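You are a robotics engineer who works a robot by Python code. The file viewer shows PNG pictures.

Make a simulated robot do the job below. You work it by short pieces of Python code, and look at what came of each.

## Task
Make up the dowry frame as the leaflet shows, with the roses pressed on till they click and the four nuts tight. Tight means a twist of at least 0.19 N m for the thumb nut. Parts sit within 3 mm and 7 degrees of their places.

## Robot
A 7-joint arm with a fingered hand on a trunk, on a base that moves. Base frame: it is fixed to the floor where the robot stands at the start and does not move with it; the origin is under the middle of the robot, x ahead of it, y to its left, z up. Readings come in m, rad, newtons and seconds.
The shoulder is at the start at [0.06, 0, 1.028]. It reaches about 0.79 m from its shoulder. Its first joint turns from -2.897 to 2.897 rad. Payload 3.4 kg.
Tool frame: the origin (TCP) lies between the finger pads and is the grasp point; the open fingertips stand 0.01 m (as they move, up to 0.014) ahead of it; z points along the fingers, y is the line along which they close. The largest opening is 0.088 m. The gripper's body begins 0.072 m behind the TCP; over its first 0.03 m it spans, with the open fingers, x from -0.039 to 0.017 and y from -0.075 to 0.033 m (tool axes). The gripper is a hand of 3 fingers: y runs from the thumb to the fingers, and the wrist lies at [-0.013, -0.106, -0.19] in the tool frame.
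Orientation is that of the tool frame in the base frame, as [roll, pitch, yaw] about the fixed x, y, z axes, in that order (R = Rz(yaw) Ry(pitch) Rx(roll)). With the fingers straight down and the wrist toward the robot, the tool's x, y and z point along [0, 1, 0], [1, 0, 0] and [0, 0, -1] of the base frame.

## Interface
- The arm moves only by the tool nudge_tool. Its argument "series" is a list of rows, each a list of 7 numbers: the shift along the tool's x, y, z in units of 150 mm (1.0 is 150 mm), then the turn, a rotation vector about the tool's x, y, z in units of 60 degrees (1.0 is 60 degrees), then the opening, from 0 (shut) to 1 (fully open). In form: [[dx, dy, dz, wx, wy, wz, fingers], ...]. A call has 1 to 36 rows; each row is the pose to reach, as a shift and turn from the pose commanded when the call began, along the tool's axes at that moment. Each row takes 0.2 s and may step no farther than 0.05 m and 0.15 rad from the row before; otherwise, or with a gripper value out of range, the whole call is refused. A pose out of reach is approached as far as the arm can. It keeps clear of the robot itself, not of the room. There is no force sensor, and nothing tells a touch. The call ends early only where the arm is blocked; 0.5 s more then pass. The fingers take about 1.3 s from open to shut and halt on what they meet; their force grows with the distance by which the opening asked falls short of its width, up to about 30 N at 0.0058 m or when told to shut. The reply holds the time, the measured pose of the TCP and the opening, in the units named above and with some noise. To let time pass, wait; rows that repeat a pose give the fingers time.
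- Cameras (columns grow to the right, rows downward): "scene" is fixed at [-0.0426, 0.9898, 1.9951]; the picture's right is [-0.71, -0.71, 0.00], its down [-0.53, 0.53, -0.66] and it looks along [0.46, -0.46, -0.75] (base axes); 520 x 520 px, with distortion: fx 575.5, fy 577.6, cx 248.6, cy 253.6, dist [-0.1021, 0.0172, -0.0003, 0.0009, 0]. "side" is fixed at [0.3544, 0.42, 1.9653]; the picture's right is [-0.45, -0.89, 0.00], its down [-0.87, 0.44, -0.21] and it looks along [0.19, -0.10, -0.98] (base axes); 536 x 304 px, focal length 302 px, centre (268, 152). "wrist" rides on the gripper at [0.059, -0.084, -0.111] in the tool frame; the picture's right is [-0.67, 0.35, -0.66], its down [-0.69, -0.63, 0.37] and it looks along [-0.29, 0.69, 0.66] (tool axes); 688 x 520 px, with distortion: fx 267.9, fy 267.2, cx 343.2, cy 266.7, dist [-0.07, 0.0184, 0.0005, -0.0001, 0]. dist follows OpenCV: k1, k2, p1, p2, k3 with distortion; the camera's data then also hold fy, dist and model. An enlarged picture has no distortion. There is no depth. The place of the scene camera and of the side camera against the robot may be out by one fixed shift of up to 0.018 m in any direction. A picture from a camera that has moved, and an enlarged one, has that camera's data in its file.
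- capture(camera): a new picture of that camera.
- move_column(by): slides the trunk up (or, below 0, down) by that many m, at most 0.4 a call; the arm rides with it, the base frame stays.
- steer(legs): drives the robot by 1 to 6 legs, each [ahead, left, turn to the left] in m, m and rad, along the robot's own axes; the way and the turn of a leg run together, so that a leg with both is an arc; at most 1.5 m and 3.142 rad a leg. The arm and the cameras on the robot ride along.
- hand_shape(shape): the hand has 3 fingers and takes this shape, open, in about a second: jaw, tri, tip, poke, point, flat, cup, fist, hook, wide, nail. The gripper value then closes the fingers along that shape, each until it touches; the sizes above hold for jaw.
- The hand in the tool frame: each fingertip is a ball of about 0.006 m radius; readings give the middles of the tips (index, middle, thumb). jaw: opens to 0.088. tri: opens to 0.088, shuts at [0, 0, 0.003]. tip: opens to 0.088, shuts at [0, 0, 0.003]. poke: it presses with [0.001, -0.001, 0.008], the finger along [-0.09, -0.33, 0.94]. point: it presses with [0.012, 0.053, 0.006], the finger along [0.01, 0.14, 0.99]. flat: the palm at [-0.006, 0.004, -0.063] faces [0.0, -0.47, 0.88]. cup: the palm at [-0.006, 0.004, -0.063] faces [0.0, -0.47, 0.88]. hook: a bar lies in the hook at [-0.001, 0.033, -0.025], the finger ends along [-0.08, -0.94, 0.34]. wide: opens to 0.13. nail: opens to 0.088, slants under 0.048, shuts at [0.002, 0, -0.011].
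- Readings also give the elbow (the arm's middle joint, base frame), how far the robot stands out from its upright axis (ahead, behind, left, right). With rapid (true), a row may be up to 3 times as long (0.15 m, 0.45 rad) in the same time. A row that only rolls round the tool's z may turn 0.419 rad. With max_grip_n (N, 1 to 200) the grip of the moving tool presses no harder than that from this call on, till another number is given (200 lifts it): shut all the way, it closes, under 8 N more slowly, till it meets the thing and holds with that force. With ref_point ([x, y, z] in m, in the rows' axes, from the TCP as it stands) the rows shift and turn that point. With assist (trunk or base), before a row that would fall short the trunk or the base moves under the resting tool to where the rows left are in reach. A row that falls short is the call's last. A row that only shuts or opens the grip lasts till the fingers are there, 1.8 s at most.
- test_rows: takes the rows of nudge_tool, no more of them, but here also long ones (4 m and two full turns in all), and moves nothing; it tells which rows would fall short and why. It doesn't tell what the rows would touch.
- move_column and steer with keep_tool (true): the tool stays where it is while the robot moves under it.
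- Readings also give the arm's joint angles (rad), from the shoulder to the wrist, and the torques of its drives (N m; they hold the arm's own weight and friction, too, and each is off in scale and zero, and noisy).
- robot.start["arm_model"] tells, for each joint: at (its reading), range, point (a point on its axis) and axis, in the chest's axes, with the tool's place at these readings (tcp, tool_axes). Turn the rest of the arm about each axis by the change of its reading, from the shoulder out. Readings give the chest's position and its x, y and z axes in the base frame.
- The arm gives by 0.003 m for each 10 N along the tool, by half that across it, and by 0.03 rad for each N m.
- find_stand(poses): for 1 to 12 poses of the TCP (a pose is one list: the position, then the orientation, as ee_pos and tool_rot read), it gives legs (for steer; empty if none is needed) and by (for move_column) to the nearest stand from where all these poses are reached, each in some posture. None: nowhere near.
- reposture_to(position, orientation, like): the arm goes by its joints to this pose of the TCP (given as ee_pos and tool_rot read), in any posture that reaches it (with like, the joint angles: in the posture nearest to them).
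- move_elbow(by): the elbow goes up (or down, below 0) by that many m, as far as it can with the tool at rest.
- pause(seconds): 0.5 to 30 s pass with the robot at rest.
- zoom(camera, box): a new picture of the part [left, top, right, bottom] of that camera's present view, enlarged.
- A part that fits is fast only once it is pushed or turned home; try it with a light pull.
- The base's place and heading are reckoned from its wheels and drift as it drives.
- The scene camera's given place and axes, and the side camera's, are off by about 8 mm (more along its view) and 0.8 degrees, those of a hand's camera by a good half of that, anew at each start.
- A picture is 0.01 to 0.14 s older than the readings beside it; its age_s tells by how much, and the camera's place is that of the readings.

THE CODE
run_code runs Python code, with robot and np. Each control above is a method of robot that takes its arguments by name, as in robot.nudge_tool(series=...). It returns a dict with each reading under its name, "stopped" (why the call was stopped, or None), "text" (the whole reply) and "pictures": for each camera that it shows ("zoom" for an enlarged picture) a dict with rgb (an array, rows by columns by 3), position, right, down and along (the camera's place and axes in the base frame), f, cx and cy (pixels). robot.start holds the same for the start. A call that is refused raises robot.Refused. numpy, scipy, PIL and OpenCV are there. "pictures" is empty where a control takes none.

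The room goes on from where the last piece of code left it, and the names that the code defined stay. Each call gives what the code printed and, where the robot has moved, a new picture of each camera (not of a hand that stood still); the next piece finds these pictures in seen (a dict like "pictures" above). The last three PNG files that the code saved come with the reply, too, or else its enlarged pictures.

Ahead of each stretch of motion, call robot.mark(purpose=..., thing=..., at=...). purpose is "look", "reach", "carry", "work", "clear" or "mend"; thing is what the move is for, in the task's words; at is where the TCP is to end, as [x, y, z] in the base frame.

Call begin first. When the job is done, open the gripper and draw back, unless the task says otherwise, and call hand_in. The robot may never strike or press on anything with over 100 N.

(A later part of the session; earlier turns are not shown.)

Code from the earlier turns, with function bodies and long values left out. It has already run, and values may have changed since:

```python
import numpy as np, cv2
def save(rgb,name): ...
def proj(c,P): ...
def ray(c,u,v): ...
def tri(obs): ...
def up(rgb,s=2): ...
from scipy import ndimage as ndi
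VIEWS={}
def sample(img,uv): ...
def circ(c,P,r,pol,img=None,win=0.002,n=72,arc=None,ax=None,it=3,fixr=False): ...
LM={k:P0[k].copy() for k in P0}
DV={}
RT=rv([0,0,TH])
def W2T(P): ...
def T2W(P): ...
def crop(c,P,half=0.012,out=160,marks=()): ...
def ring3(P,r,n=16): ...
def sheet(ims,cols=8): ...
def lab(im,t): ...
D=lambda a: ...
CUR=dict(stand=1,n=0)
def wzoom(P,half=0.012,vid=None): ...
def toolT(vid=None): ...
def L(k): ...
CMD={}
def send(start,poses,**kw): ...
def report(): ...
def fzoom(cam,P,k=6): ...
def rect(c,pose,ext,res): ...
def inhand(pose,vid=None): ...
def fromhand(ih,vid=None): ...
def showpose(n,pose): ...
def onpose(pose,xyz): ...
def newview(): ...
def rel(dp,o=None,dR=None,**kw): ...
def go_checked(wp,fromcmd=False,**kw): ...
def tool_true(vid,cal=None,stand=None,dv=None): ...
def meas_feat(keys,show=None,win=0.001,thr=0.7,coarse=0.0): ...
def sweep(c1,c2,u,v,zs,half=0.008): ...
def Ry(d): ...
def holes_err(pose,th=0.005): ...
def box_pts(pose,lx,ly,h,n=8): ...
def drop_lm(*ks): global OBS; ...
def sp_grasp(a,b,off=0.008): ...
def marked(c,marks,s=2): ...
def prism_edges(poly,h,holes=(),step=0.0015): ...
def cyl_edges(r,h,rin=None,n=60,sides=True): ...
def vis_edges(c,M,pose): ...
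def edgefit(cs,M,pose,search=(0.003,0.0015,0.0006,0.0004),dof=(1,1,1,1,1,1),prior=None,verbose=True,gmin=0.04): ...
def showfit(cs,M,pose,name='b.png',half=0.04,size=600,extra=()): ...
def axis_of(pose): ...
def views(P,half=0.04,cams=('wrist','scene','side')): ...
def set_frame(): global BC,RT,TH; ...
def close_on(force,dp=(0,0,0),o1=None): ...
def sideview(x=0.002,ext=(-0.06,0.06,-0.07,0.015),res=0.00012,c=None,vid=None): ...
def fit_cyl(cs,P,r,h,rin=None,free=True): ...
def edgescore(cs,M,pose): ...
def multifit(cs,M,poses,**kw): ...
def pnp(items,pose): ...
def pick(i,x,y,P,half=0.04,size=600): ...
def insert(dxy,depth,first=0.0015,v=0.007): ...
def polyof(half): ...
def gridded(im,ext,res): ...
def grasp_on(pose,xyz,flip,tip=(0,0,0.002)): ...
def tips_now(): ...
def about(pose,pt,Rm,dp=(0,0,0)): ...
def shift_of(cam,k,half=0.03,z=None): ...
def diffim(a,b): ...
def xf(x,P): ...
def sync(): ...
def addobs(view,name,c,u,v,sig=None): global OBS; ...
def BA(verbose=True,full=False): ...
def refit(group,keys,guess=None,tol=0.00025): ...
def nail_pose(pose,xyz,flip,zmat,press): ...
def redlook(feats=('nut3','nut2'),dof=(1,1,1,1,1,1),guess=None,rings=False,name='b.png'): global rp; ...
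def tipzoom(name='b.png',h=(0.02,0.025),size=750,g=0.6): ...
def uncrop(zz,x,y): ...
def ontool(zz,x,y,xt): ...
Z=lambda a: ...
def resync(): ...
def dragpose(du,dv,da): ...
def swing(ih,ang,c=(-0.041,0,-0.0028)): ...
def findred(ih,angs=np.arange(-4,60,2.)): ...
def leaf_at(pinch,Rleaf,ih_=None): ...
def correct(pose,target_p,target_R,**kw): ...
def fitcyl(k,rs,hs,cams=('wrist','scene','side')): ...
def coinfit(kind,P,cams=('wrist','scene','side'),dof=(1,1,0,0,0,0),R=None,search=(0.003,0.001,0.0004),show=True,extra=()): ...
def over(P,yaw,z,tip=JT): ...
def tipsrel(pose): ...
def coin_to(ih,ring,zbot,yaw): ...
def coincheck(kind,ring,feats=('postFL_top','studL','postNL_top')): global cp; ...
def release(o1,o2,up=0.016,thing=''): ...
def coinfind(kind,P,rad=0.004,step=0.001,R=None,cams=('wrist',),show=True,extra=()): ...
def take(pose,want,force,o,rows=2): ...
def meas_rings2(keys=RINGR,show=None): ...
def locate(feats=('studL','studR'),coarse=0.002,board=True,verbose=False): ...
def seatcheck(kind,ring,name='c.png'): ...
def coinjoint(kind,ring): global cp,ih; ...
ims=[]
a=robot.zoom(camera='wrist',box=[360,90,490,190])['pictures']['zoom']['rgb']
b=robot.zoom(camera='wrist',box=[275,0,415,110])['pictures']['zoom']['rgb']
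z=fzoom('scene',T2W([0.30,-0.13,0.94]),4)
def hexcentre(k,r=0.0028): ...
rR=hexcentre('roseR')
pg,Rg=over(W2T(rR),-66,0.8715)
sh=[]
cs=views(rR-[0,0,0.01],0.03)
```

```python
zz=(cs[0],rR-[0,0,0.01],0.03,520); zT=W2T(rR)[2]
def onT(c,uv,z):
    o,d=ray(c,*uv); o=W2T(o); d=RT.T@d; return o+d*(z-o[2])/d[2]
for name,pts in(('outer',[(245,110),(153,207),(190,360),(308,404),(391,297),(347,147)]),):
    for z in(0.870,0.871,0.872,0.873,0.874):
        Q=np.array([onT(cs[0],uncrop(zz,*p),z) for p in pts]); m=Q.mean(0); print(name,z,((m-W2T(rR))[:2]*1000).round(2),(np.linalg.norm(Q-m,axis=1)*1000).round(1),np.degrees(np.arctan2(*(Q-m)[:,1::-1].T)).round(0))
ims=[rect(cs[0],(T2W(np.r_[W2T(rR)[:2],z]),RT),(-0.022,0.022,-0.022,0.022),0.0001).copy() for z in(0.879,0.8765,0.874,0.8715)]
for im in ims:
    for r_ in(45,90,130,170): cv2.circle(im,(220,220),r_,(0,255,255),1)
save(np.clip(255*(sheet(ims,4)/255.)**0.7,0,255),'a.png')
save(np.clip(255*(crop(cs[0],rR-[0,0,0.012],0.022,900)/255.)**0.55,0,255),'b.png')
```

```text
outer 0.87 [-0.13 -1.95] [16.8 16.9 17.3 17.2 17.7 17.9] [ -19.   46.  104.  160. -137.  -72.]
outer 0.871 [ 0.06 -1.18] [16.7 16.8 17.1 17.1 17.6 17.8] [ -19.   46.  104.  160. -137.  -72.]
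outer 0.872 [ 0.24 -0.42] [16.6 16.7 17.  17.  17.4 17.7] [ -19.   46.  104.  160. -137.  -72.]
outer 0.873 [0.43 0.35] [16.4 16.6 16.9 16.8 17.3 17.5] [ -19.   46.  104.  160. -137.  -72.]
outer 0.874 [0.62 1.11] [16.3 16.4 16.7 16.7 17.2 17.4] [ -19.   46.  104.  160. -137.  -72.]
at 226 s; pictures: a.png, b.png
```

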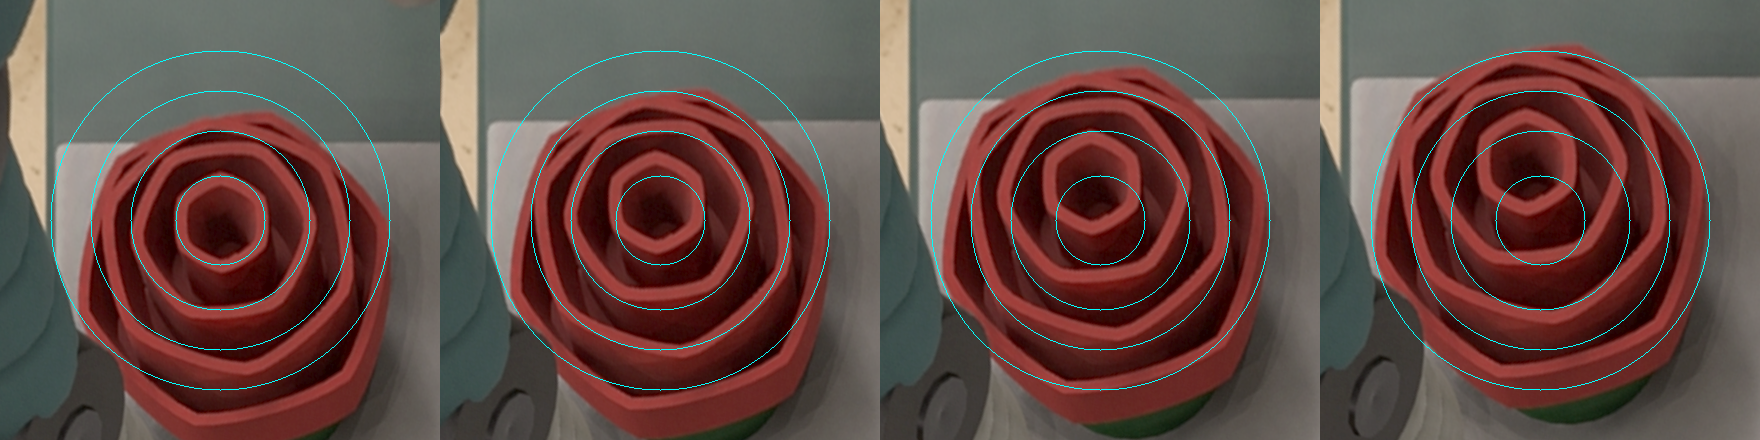

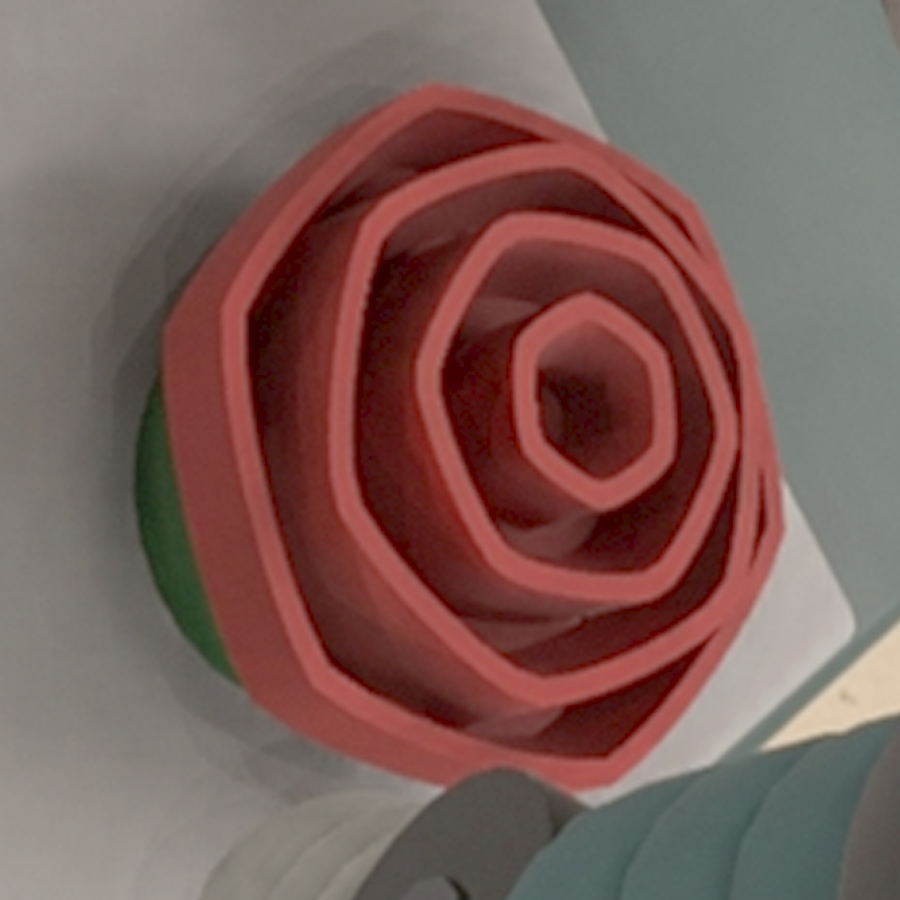

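```python
from scipy.optimize import minimize
c0=cs[0]; gR=ndi.gaussian_filter(np.log(c0['rgb'][...,0].astype(float)+10),0.8); TH=np.linspace(0,2*np.pi,72,endpoint=False)
def rim(R,ph,a,z,th=TH,dr=0): r=R*(1-a*np.abs(np.sin(3*(th-ph))))+dr; return np.stack([r*np.cos(th),r*np.sin(th),0*th+z],1)
def rimscore(x,c=c0,g=gR,pose=(rR,RT)):
    f=lambda dr:sample(g,proj(c,pose[0]+rim(*x,dr=dr)@pose[1].T)); m=f(-0.00055); return np.mean(np.clip(m-f(0.0004),-0.1,0.3)+np.clip(m-f(-0.0015),-0.1,0.3))
RIMS=[]
for R0_,z0 in((0.0049,0),(0.0092,-0.0017),(0.0133,-0.0039),(0.017,-0.0064)):
    b=max((rimscore((R0_+dr,ph,0.1,z0+dz)),R0_+dr,ph,z0+dz) for dr in(-0.0004,0,0.0004) for ph in np.arange(0,np.pi/3,0.07) for dz in(-0.0008,-0.0004,0,0.0004,0.0008))
    sc=np.array([1e-3,0.1,0.1,1e-3]); f=minimize(lambda y:-rimscore(y*sc),np.array([b[1],b[2],0.1,b[3]])/sc,method='Nelder-Mead',options=dict(initial_simplex=np.array([b[1],b[2],0.1,b[3]])/sc+np.vstack([np.zeros(4),0.2*np.eye(4)]))); RIMS.append(f.x*sc); print((f.x*sc).round(4),-f.fun)
def rosemodel():
    E=[]
    for x in RIMS:
        for dr in(0,-0.0011):
            P=rim(*x,th=TH+0.02,dr=dr); Tn=rim(*x,th=TH+0.021,dr=dr)-P; Tn/=np.linalg.norm(Tn,axis=1)[:,None]
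            E+=[(p,t,[0,0,1],[0,0,1]) for p,t in zip(P,Tn)]
    return [np.array([e[i] for e in E],float) for i in range(4)]
MRose=rosemodel(); ro=edgefit([c0],MRose,(rR,RT),search=(0.0004,0.0003)); showpose('rose',ro); showfit([c0],MRose,ro,half=0.022,size=800,extra=[(ring3(T2W(np.r_[W2T(rR)[:2],0.856]),0.011,48),(0,255,255))])
```

```text
[ 4.9e-03  5.6e-01  1.0e-01 -4.0e-04] 0.6
[ 0.0095  0.9779  0.085  -0.0015] 0.6
[ 0.0136  0.319   0.0806 -0.0033] 0.5586297970155226
[ 0.0172  0.793   0.0753 -0.0063] 0.43510632198050325
edgefit n [571] within 0.15mm 0.62
rose [-0.1249 -0.4323  0.8783] axis -1.31 normal [-0.004 -0.006  1.   ]
at 226 s; pictures: b.png
```

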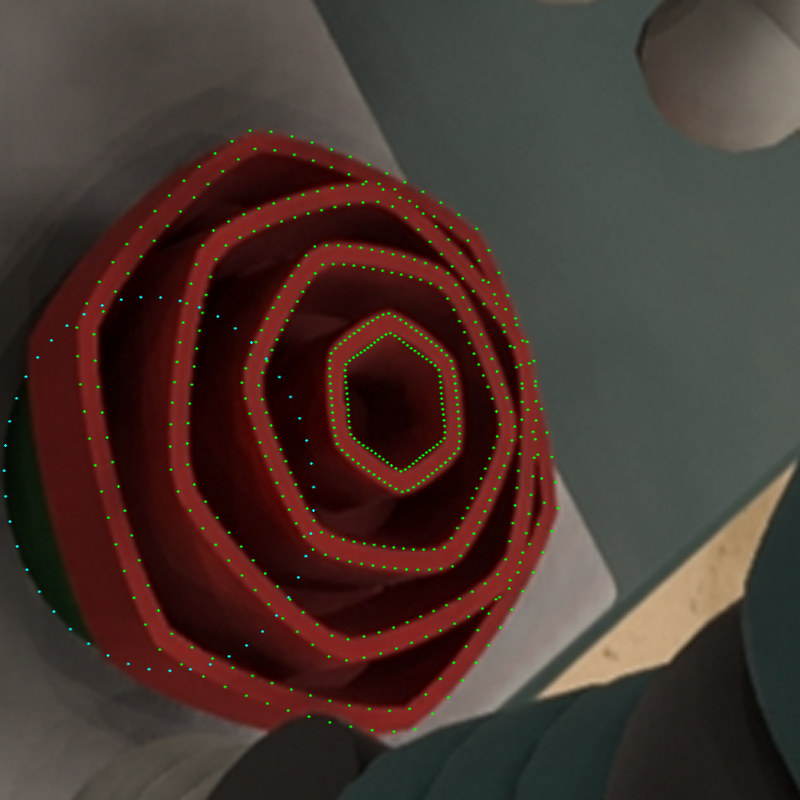

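```python
drop_lm('roseR'); ro=(rR,RT)
take(ro,(-0.0016,-0.0005,-0.0057),4,0.52,rows=3); meas_feat(('nut4','t4'),None,win=0.0008,coarse=0.002); BA(False); report()
def rosefit(g,dof=(1,1,1,1,1,1),cams=('wrist',),starts=((0,0),(1,0),(-1,0),(0,1),(0,-1),(1,1),(-1,-1),(1,-1),(-1,1)),prior=(0.001,0.001,0.0004,0.05,0.05,0.2),extra=(),step=0.0012):
    cs=[c for c in views(g[0]-[0,0,0.008],0.025,cams) if c is not None]
    f=multifit(cs,MRose,[(g[0]+RT@[a*step,b*step,0],g[1]) for a,b in starts],search=(0.0008,0.0004,0.0003),dof=dof,prior=list(prior)); showpose('rose',f)
    save(sheet([crop(c,f[0]-[0,0,0.01],0.032,600,[(f[0]+MRose[0][::2]@f[1].T,(0,255,0)),(f[0]+ring3([0,0,-0.0229],0.011,48)@f[1].T,(0,255,255))]+list(extra)) for c in cs],len(cs)),'b.png'); return f
ro=rosefit(ro); tipsrel(ro)
```

```text
move [ -0.3  -1.6 -16.7]
t 228.5 tool [-0.1217 -0.4321  0.8741] yaw -65.74 z [-0.004  0.006 -1.   ] | err mm [2.48 0.92 0.13] mrad [6.2 4.  4.6] gap 0.0258 q [ 1.15  0.85  0.06  1.2  -0.11  0.46  0.1 ] tips [[0.0066, 0.0169, 0.0023], [-0.0091, 0.0189, 0.0032], [0.0, -0.0224, 0.003]]
scores [0.83] of [np.float64(0.52), np.float64(0.5), np.float64(0.47), np.float64(0.36), np.float64(0.83), np.float64(0.41), np.float64(0.57), np.float64(0.57), np.float64(0.38)]
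rose [-0.1249 -0.4328  0.8795] axis -4.74 normal [-0.028 -0.007  1.   ]
tips rel (u,v,z) mm [[16.1, -11.9, -7.7], [2.6, -20.2, -8.6], [-6.1, 21.2, -8.2]] radii [20.  20.4 22. ] | centre in tool [-3.19 -0.66 -5.31]
at 229 s; pictures: scene, wrist, side, b.png
```

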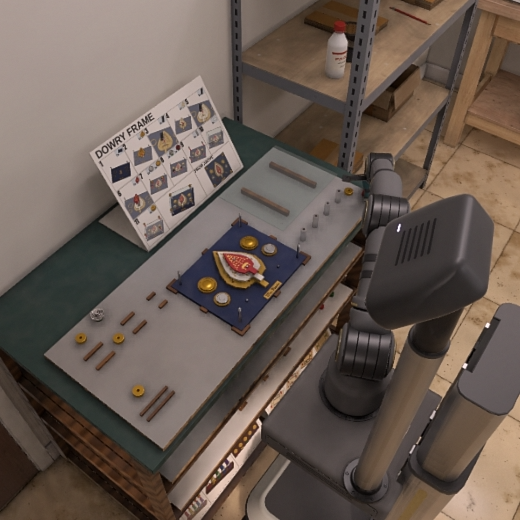

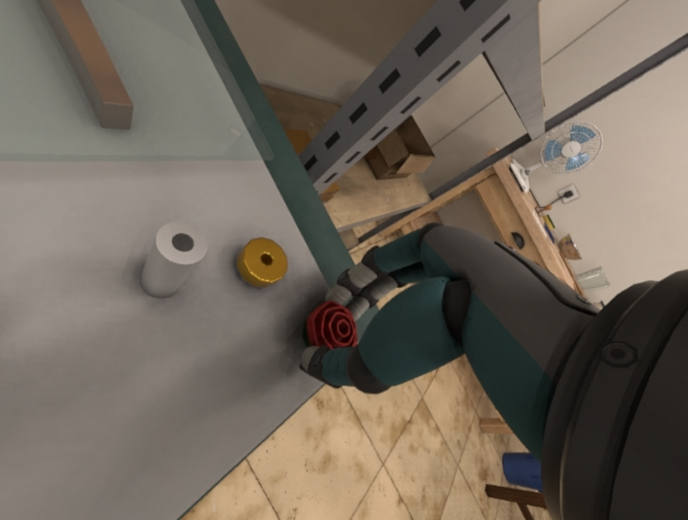

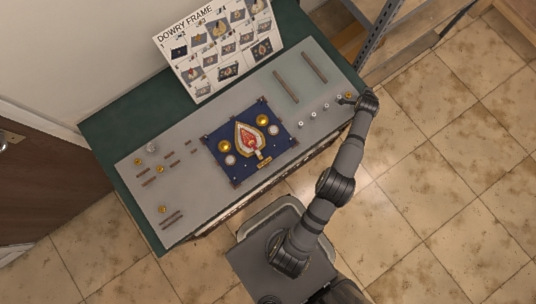

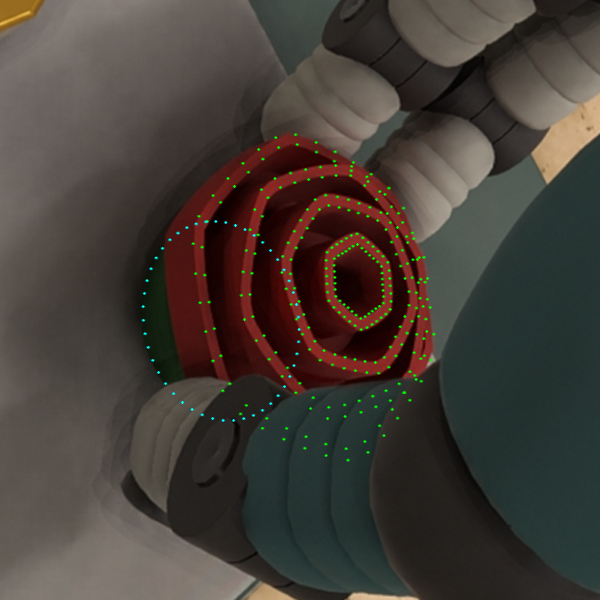

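```python
ih=inhand(ro); BOT=np.array([0,0,-0.0229])
def rose_to(ih,stud,zbot,yaw):
    R=D(yaw); return np.r_[L(stud)[:2],zbot]-R@(ih[0]+ih[1]@BOT),R
ph,Rh=rose_to(ih,'studL',0.8755,-118); print(ph)
robot.mark(purpose='carry',thing='red rose',at=list(T2W(ph-[0,0,0.01])))
p0=CMD['p'].copy()
go_checked([(p0+[0,0.003,0.03],CMD['R'],None),(np.r_[-0.115,-0.35,0.95],D(-70),None),(np.r_[-0.085,-0.1,0.95],D(-95),None),(ph+[0,-0.02,0.052],Rh,None),(ph+[0,0,0.025],Rh,None),(ph,Rh,None)],fromcmd=True,v=0.042,quiet=True)
locate(('pinN_top','studR','postNR_top','postNL_top')); ro=rosefit(fromhand(ih),extra=[(ring3(LM['studL'],0.003),(255,255,0))]); tipsrel(ro); print('base - stud',((onpose(ro,BOT)-L('studL'))*1000).round(2))
```

```text
[-0.06807366  0.06440773  0.89307916]
t 232.2 tool [-0.0646  0.0674  0.8935] yaw -117.76 z [ 0.003  0.004 -1.   ] | err mm [3.45 3.01 0.45] mrad [ 3.6 -2.5  4.1] gap 0.0244 q [-0.14  0.33 -0.    1.97 -0.53  1.29  2.45] tips [[0.0042, 0.017, 0.0036], [-0.0091, 0.0189, 0.0032], [0.0006, -0.0217, 0.0032]]
scores [0.82] of [np.float64(0.82), np.float64(0.82), np.float64(0.51), np.float64(0.57), np.float64(0.55), np.float64(0.56), np.float64(0.54), np.float64(0.57), np.float64(0.57)]
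rose [-0.0668  0.0693  0.8989] axis -57.4 normal [-0.007 -0.008  1.   ]
tips rel (u,v,z) mm [[-2.0, -18.9, -9.0], [-14.6, -14.4, -8.6], [12.9, 17.1, -8.4]] radii [19.  20.5 21.4] | centre in tool [-2.83 -0.66 -5.34]
base - stud [3.44 3.57 3.18]
at 232 s; pictures: scene, wrist, side, a.png, b.png
```

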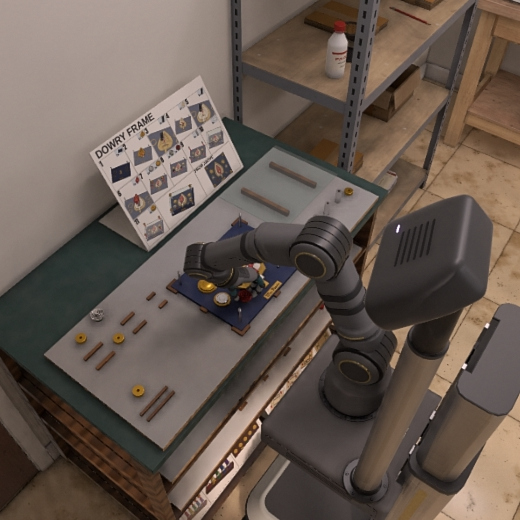

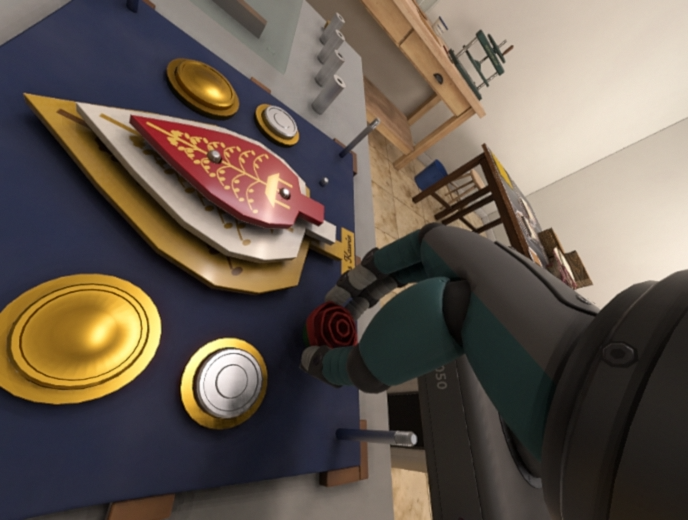

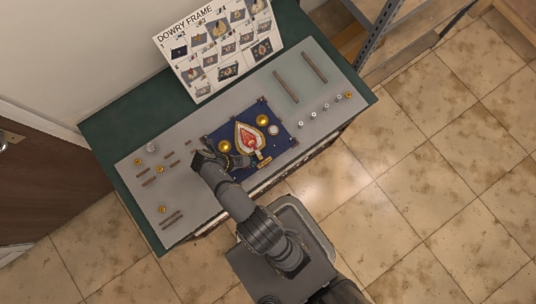

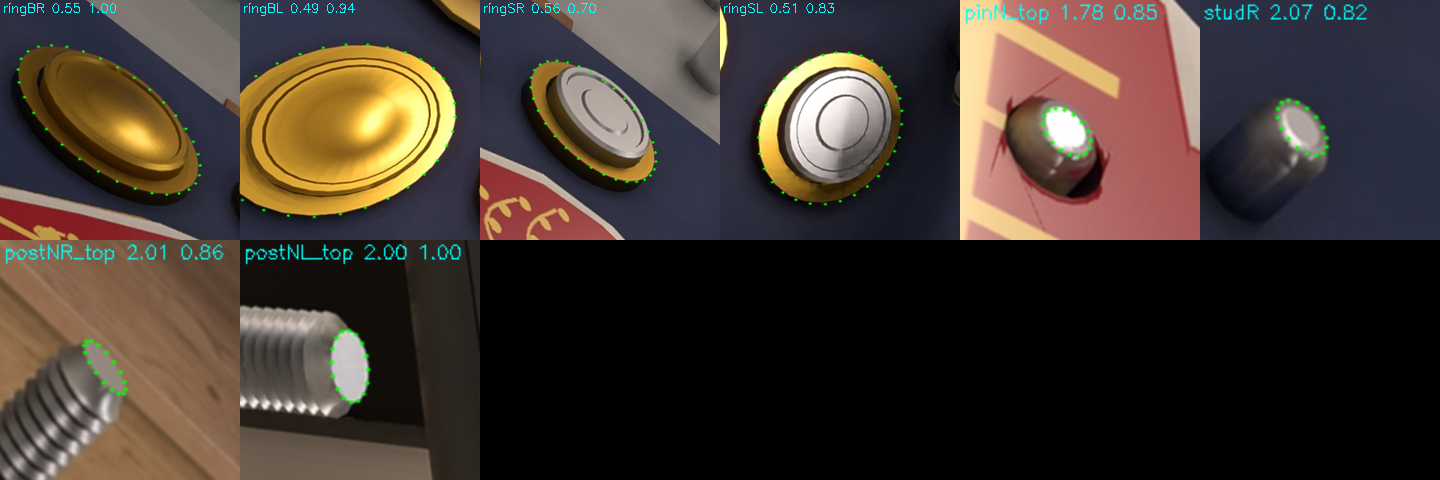

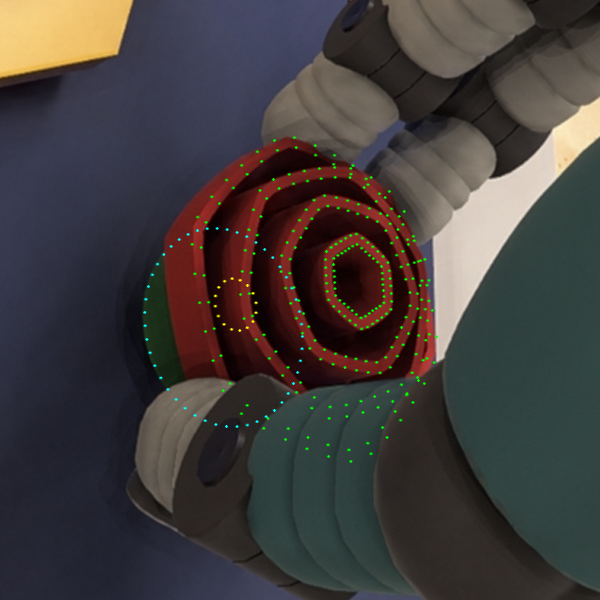

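```python
ih=inhand(ro); rel((-0.0037,-0.0039,-0.002),quiet=True,v=0.004)
locate(('pinN_top','studR','postNR_top','postNL_top')); ro=rosefit(fromhand(ih),cams=('wrist','scene','side'),starts=((0,0),),extra=[(ring3(LM['studL'],0.003),(255,255,0))]); tipsrel(ro); print('base - stud',((onpose(ro,BOT)-L('studL'))*1000).round(2))
```

```text
t 233.2 tool [-0.07    0.0629  0.8925] yaw -117.71 z [ 0.003  0.004 -1.   ] | err mm [1.74 2.43 1.46] mrad [ 4.2 -2.8  5. ] gap 0.0244 q [-0.13  0.31 -0.01  2.   -0.54  1.28  2.45] tips [[0.0042, 0.017, 0.0036], [-0.0091, 0.0189, 0.0032], [0.0006, -0.0217, 0.0032]]
scores [0.82 0.91 0.15] of [np.float64(1.88)]
rose [-0.0724  0.0647  0.8976] axis -57.7 normal [-0.002 -0.008  1.   ]
tips rel (u,v,z) mm [[-1.8, -18.8, -8.8], [-14.5, -14.3, -8.4], [13.0, 17.2, -8.2]] radii [18.9 20.3 21.5] | centre in tool [-2.93 -0.5  -5.1 ]
base - stud [-2.25 -1.02  1.95]
at 233 s; pictures: scene, wrist, side, a.png, b.png
```

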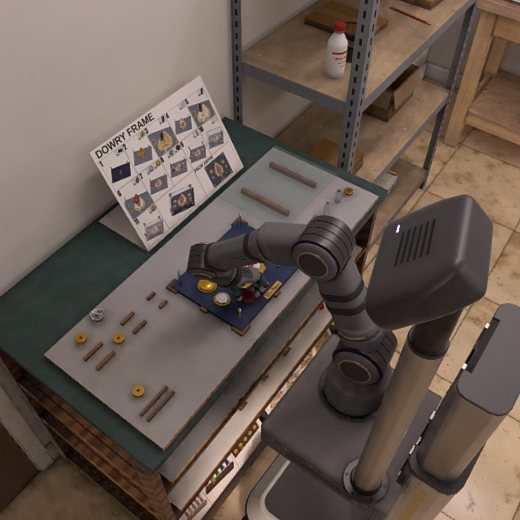

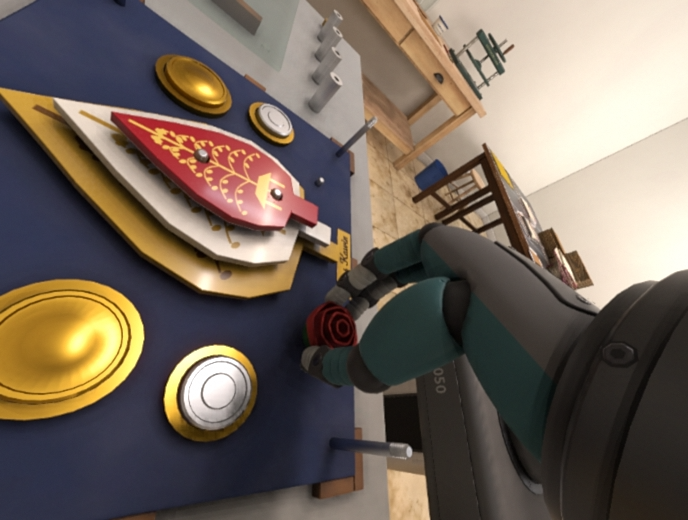

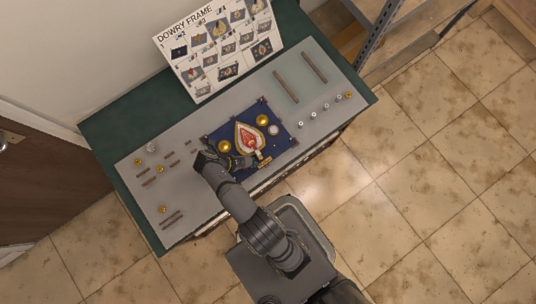

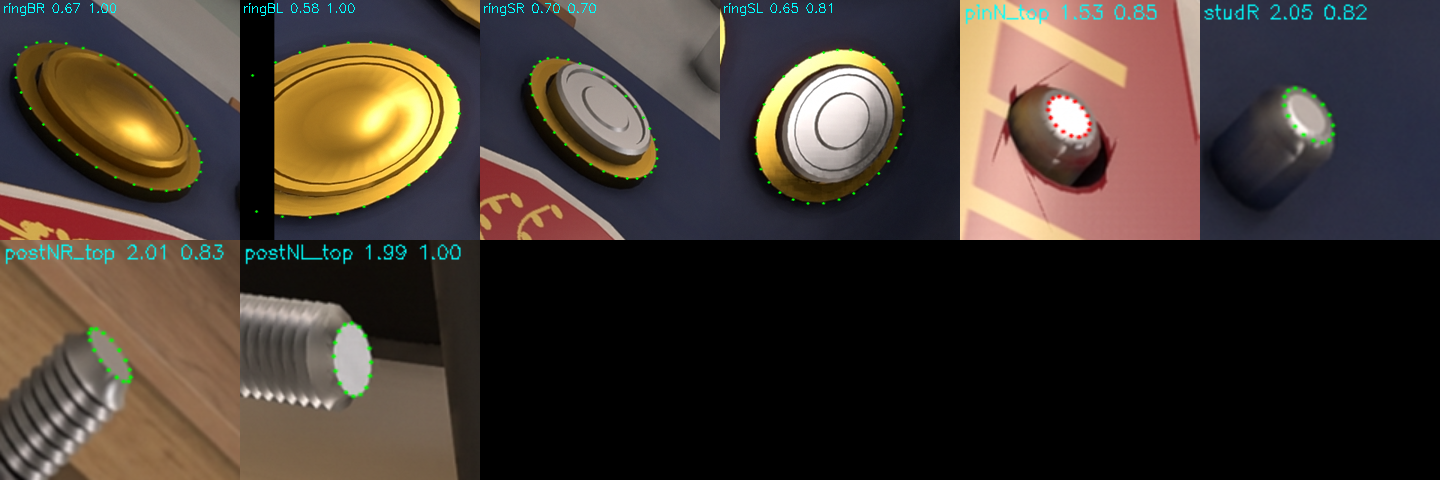

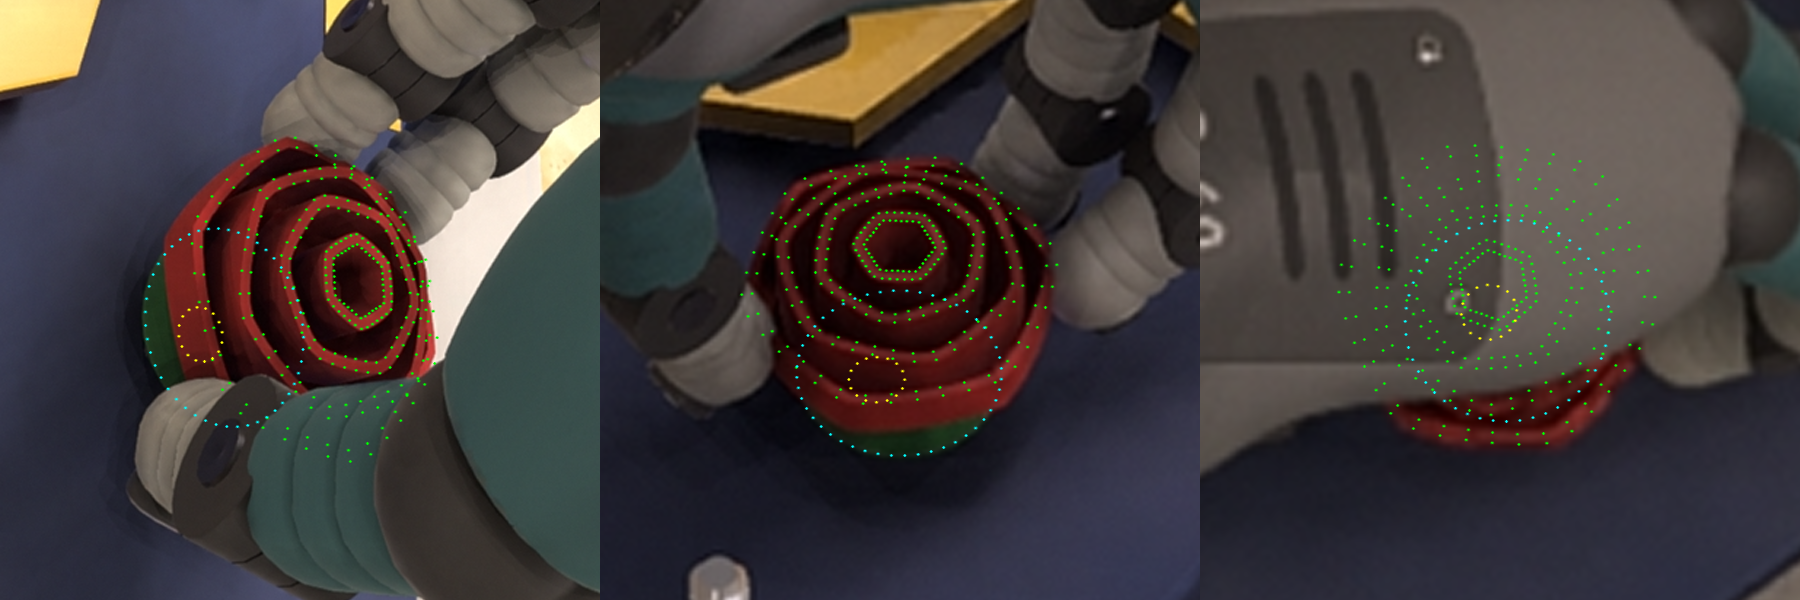

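```python
ih=inhand(ro); rel((0.0012,0.0006,-0.001),quiet=True,v=0.004)
def rosecheck(stud,feats=('pinN_top','studR','postNR_top','postNL_top'),cams=('wrist','scene'),g=None,starts=((0,0),)):
    global ro,ih
    locate(feats); ro=rosefit(g or fromhand(ih),cams=cams,starts=starts,extra=[(ring3(LM[stud],0.003),(255,255,0))]); tipsrel(ro); d=onpose(ro,BOT)-L(stud); print('base - stud',(d*1000).round(2),'base above board',round((onpose(ro,BOT)[2]-0.8656)*1000,2)); ih=inhand(ro); return d
d=rosecheck('studL')
```

```text
t 233.7 tool [-0.0698  0.0625  0.8923] yaw -117.71 z [ 0.003  0.004 -1.   ] | err mm [0.82 1.34 2.2 ] mrad [ 3.9 -3.1  5.1] gap 0.0244 q [-0.13  0.32 -0.01  1.99 -0.54  1.28  2.45] tips [[0.0042, 0.017, 0.0036], [-0.0091, 0.0189, 0.0032], [0.0006, -0.0217, 0.0032]]
scores [0.83 0.91] of [np.float64(1.74)]
rose [-0.0721  0.0643  0.8974] axis -57.57 normal [-0.004 -0.006  1.   ]
tips rel (u,v,z) mm [[-1.9, -18.8, -8.8], [-14.5, -14.3, -8.5], [12.9, 17.1, -8.3]] radii [18.9 20.4 21.5] | centre in tool [-2.89 -0.57 -5.17]
base - stud [-1.85 -1.53  1.76] base above board 8.95
at 234 s; pictures: scene, wrist, side, a.png, b.png
```

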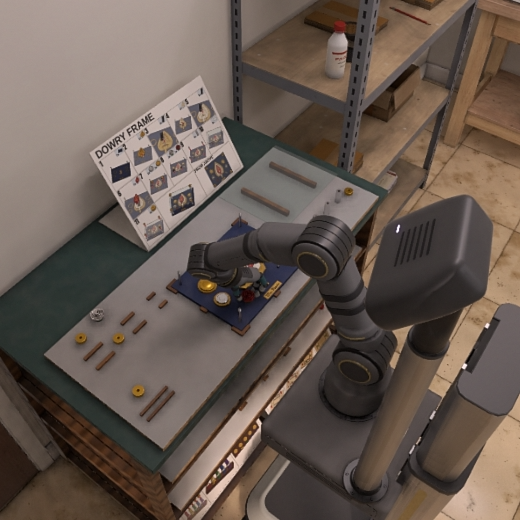

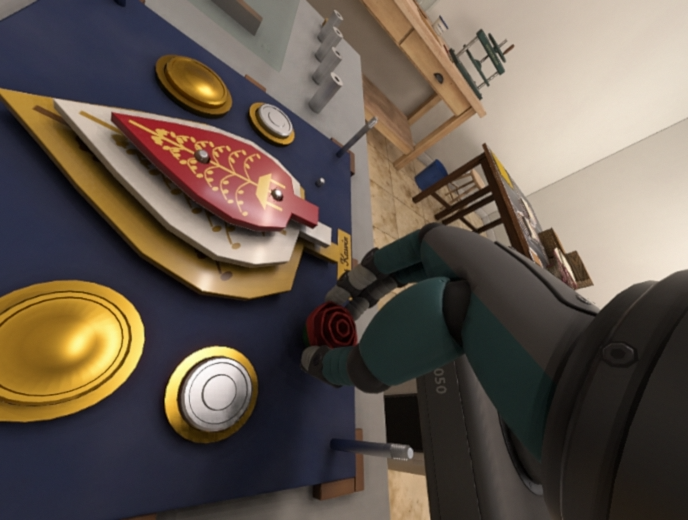

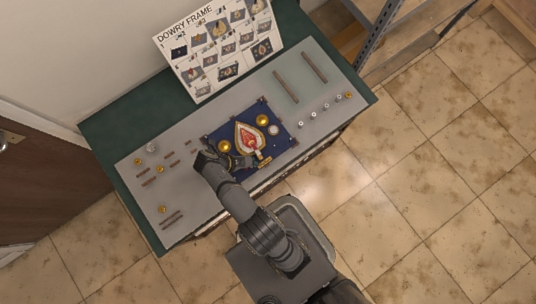

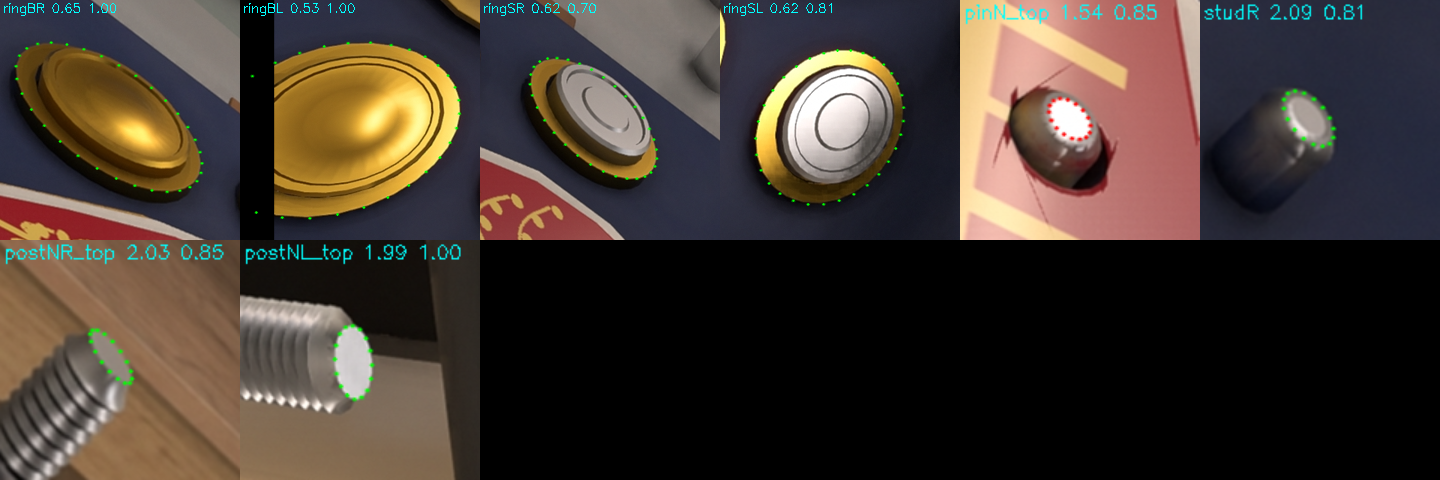

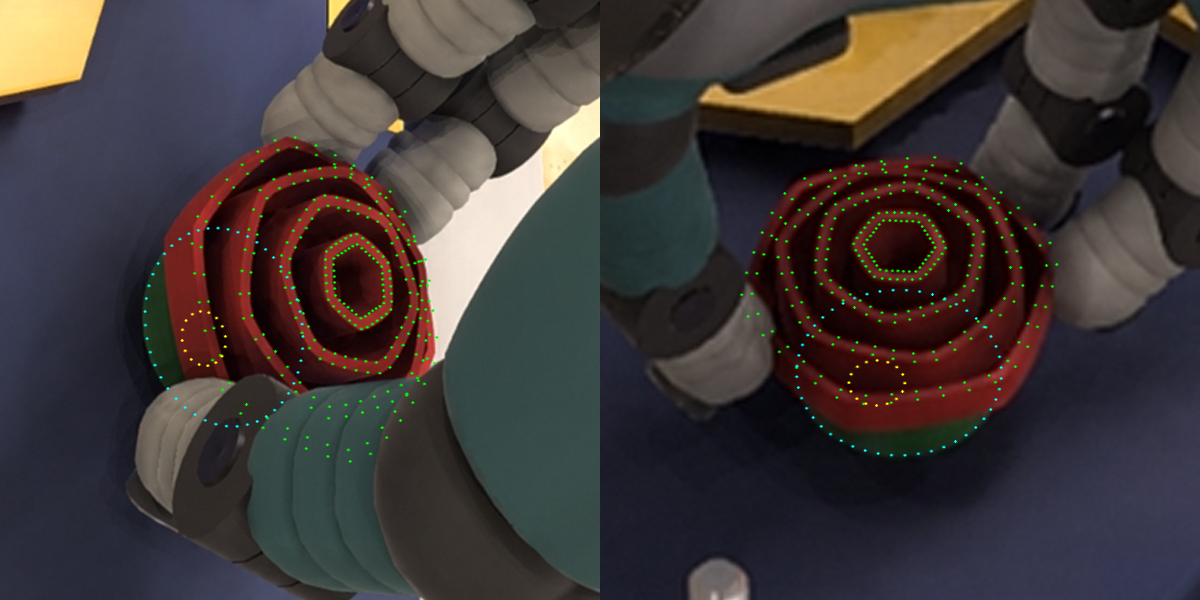

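```python
vids=[v for v in VIEWS if VIEWS[v]['kind']=='wrist'][-4:]
for v in vids:
    V=VIEWS[v]; print(v,'meas',(W2T(V['tp'])*1000).round(1),'true',(W2T(tool_true(v)[0])*1000).round(1),'dv',(RT.T@DV.get(v,np.zeros(6))[:3]*1000).round(2),np.round(V['q'],3))
print('cmd',CMD['p']*1000, 'cmd-meas',toolT()[1]@(tips_now()-VIEWS[CUR['vid']]['tips']).mean(0)*1000)
```

```text
w115 meas [-117.4 -429.5  874.9] true [-121.7 -432.   874.1] dv [-0.2  -0.56  0.21] [ 1.152  0.846  0.056  1.201 -0.113  0.456  0.098]
w116 meas [-62.7  70.7 893.3] true [-64.6  67.4 893.5] dv [-0.32 -0.53  0.6 ] [-0.138  0.332 -0.003  1.969 -0.534  1.293  2.454]
w117 meas [-67.8  65.7 892.8] true [-70.   62.9 892.5] dv [-0.58 -0.04  0.07] [-0.131  0.314 -0.009  1.995 -0.539  1.278  2.45 ]
w118 meas [-67.5  65.4 892.5] true [-69.8  62.5 892.3] dv [-0.56 -0.17  0.11] [-0.131  0.316 -0.009  1.993 -0.539  1.278  2.449]
cmd [-70.57366497  61.1077308  890.07916247] cmd-meas [-0.45643602 -2.28673676 -1.7321956 ]
at 234 s; pictures: scene, wrist, side
```

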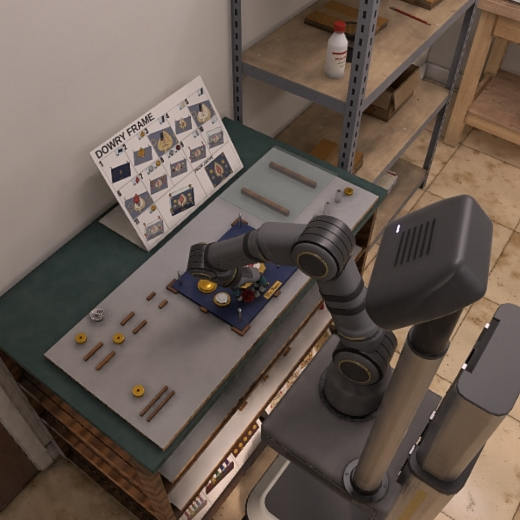

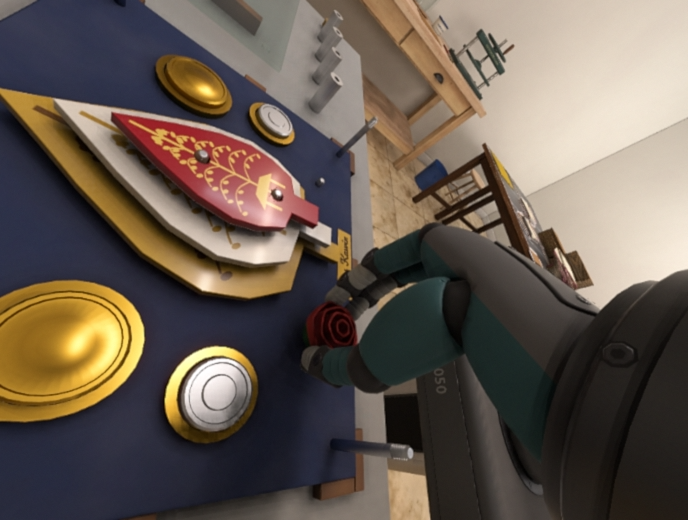

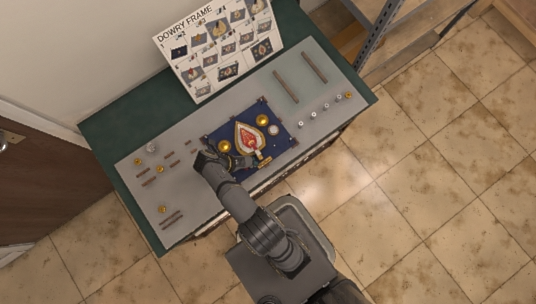

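```python
rel((0.0012,0.0017,-0.0015),quiet=True,v=0.004); d=rosecheck('studL')
```

```text
t 234.4 tool [-0.0681  0.0639  0.8909] yaw -117.76 z [ 0.001  0.004 -1.   ] | err mm [1.23 1.1  2.34] mrad [ 3.7 -1.   4.1] gap 0.0244 q [-0.13  0.32 -0.01  1.99 -0.54  1.28  2.45] tips [[0.0042, 0.017, 0.0036], [-0.0091, 0.0189, 0.0032], [0.0006, -0.0217, 0.0032]]
scores [0.83 0.92] of [np.float64(1.75)]
rose [-0.0705  0.0657  0.8961] axis -57.84 normal [-0.005 -0.004  1.   ]
tips rel (u,v,z) mm [[-1.9, -18.8, -8.8], [-14.5, -14.3, -8.4], [13.0, 17.1, -8.3]] radii [18.9 20.4 21.5] | centre in tool [-2.93 -0.55 -5.13]
base - stud [-0.25 -0.12  0.37] base above board 7.56
at 234 s; pictures: scene, wrist, side, a.png, b.png
```

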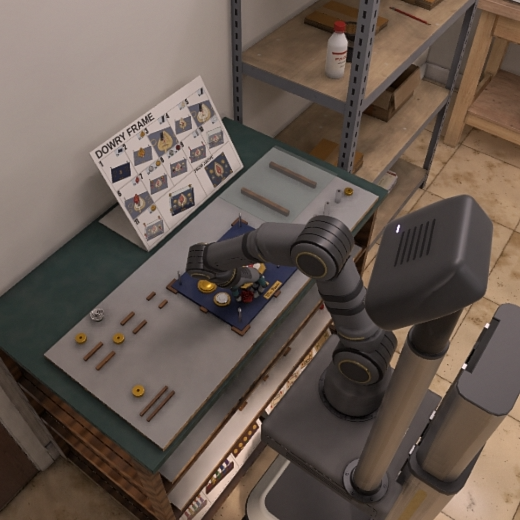

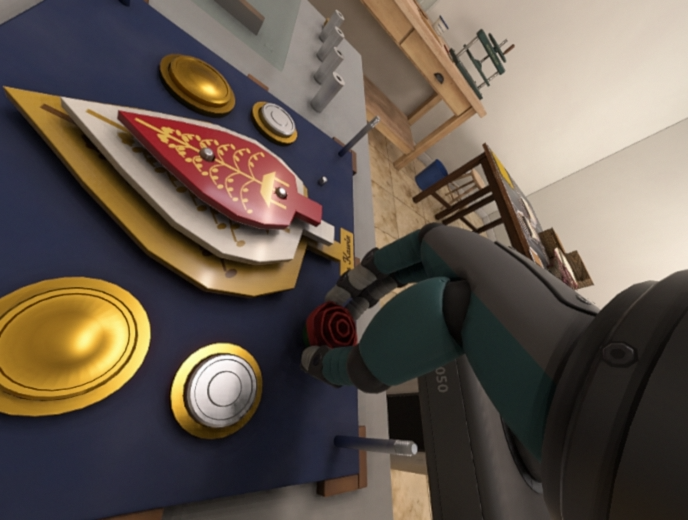

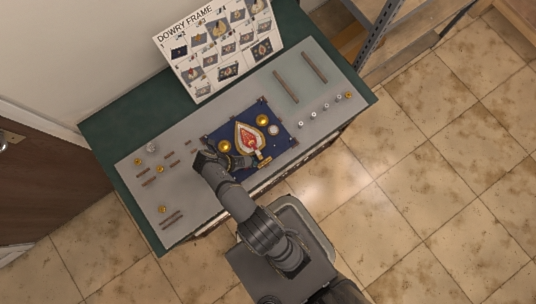

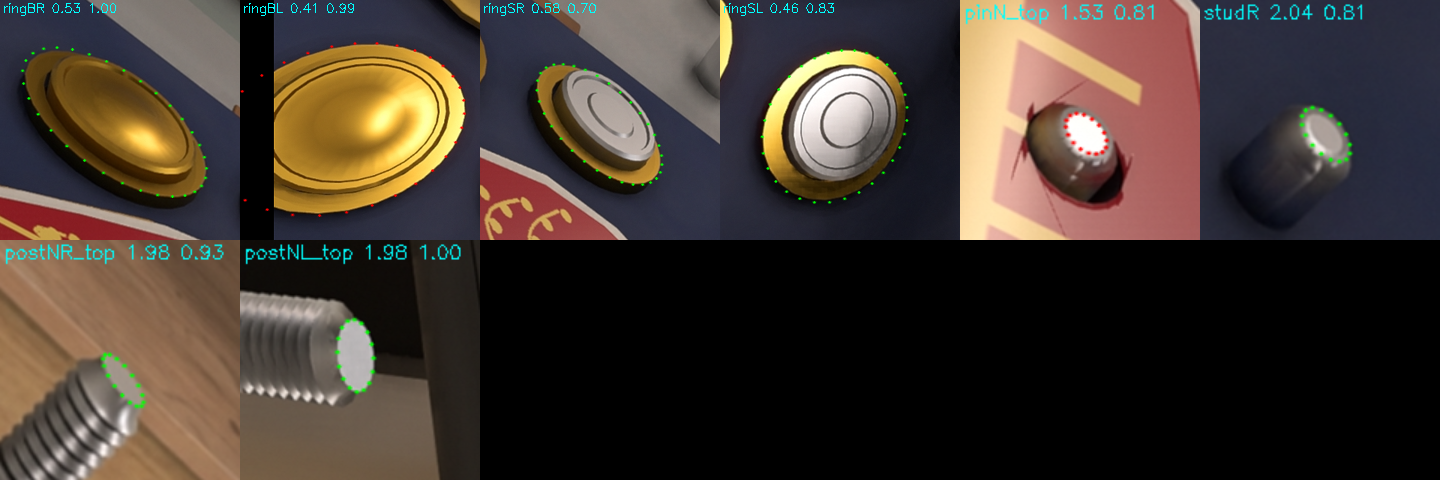

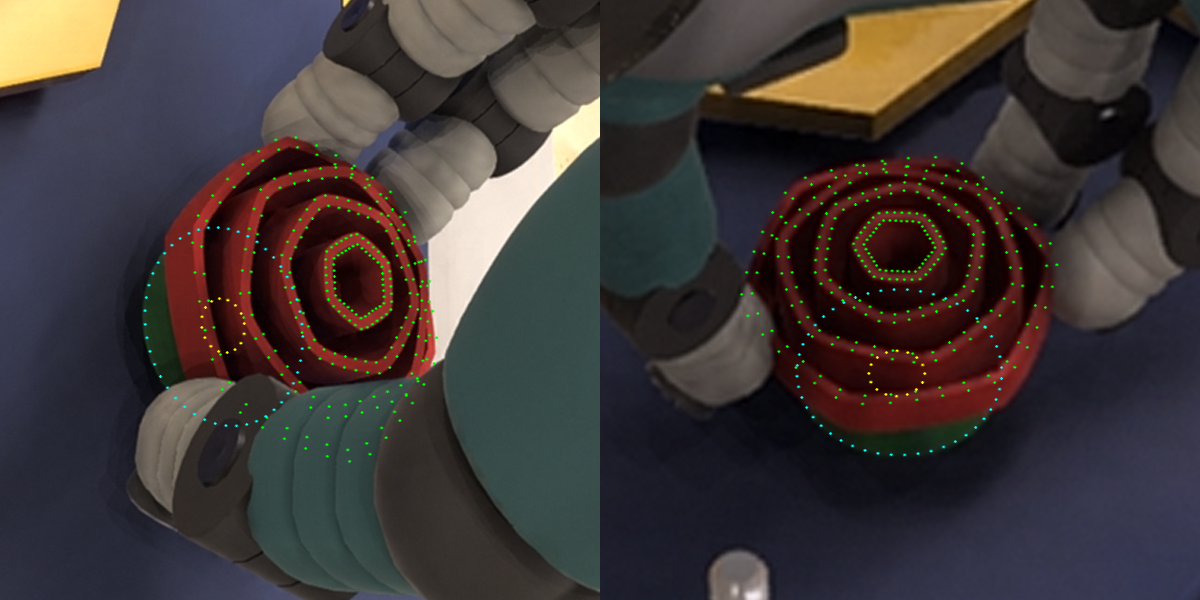

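```python
robot.mark(purpose='work',thing='red rose',at=list(T2W(CMD['p']-[0,0,0.0075])))
p0=CMD['p'].copy(); R0=CMD['R']
send((p0,R0,0),[(p0-[0,0,0.002],R0,0),(p0-[0,0,0.0045],R0,0)]); newview(); d=rosecheck('studL')
```

```text
t 235.2 tool [-0.0682  0.0645  0.8854] yaw -117.71 z [ 0.001  0.003 -1.   ] | err mm [1.19 1.68 1.36] mrad [ 3.2 -1.5  5. ] gap 0.0239 q [-0.13  0.34 -0.01  1.99 -0.54  1.26  2.46] tips [[0.0042, 0.017, 0.0036], [-0.0091, 0.0189, 0.0032], [0.0006, -0.0217, 0.0032]]
scores [0.83 0.92] of [np.float64(1.75)]
rose [-0.0705  0.0663  0.8907] axis -57.79 normal [-0.009 -0.003  1.   ]
tips rel (u,v,z) mm [[-1.9, -18.9, -8.9], [-14.5, -14.3, -8.5], [12.9, 17.1, -8.4]] radii [18.9 20.4 21.4] | centre in tool [-2.9  -0.6  -5.26]
base - stud [-0.15  0.46 -4.98] base above board 2.21
at 235 s; pictures: scene, wrist, side, a.png, b.png
```

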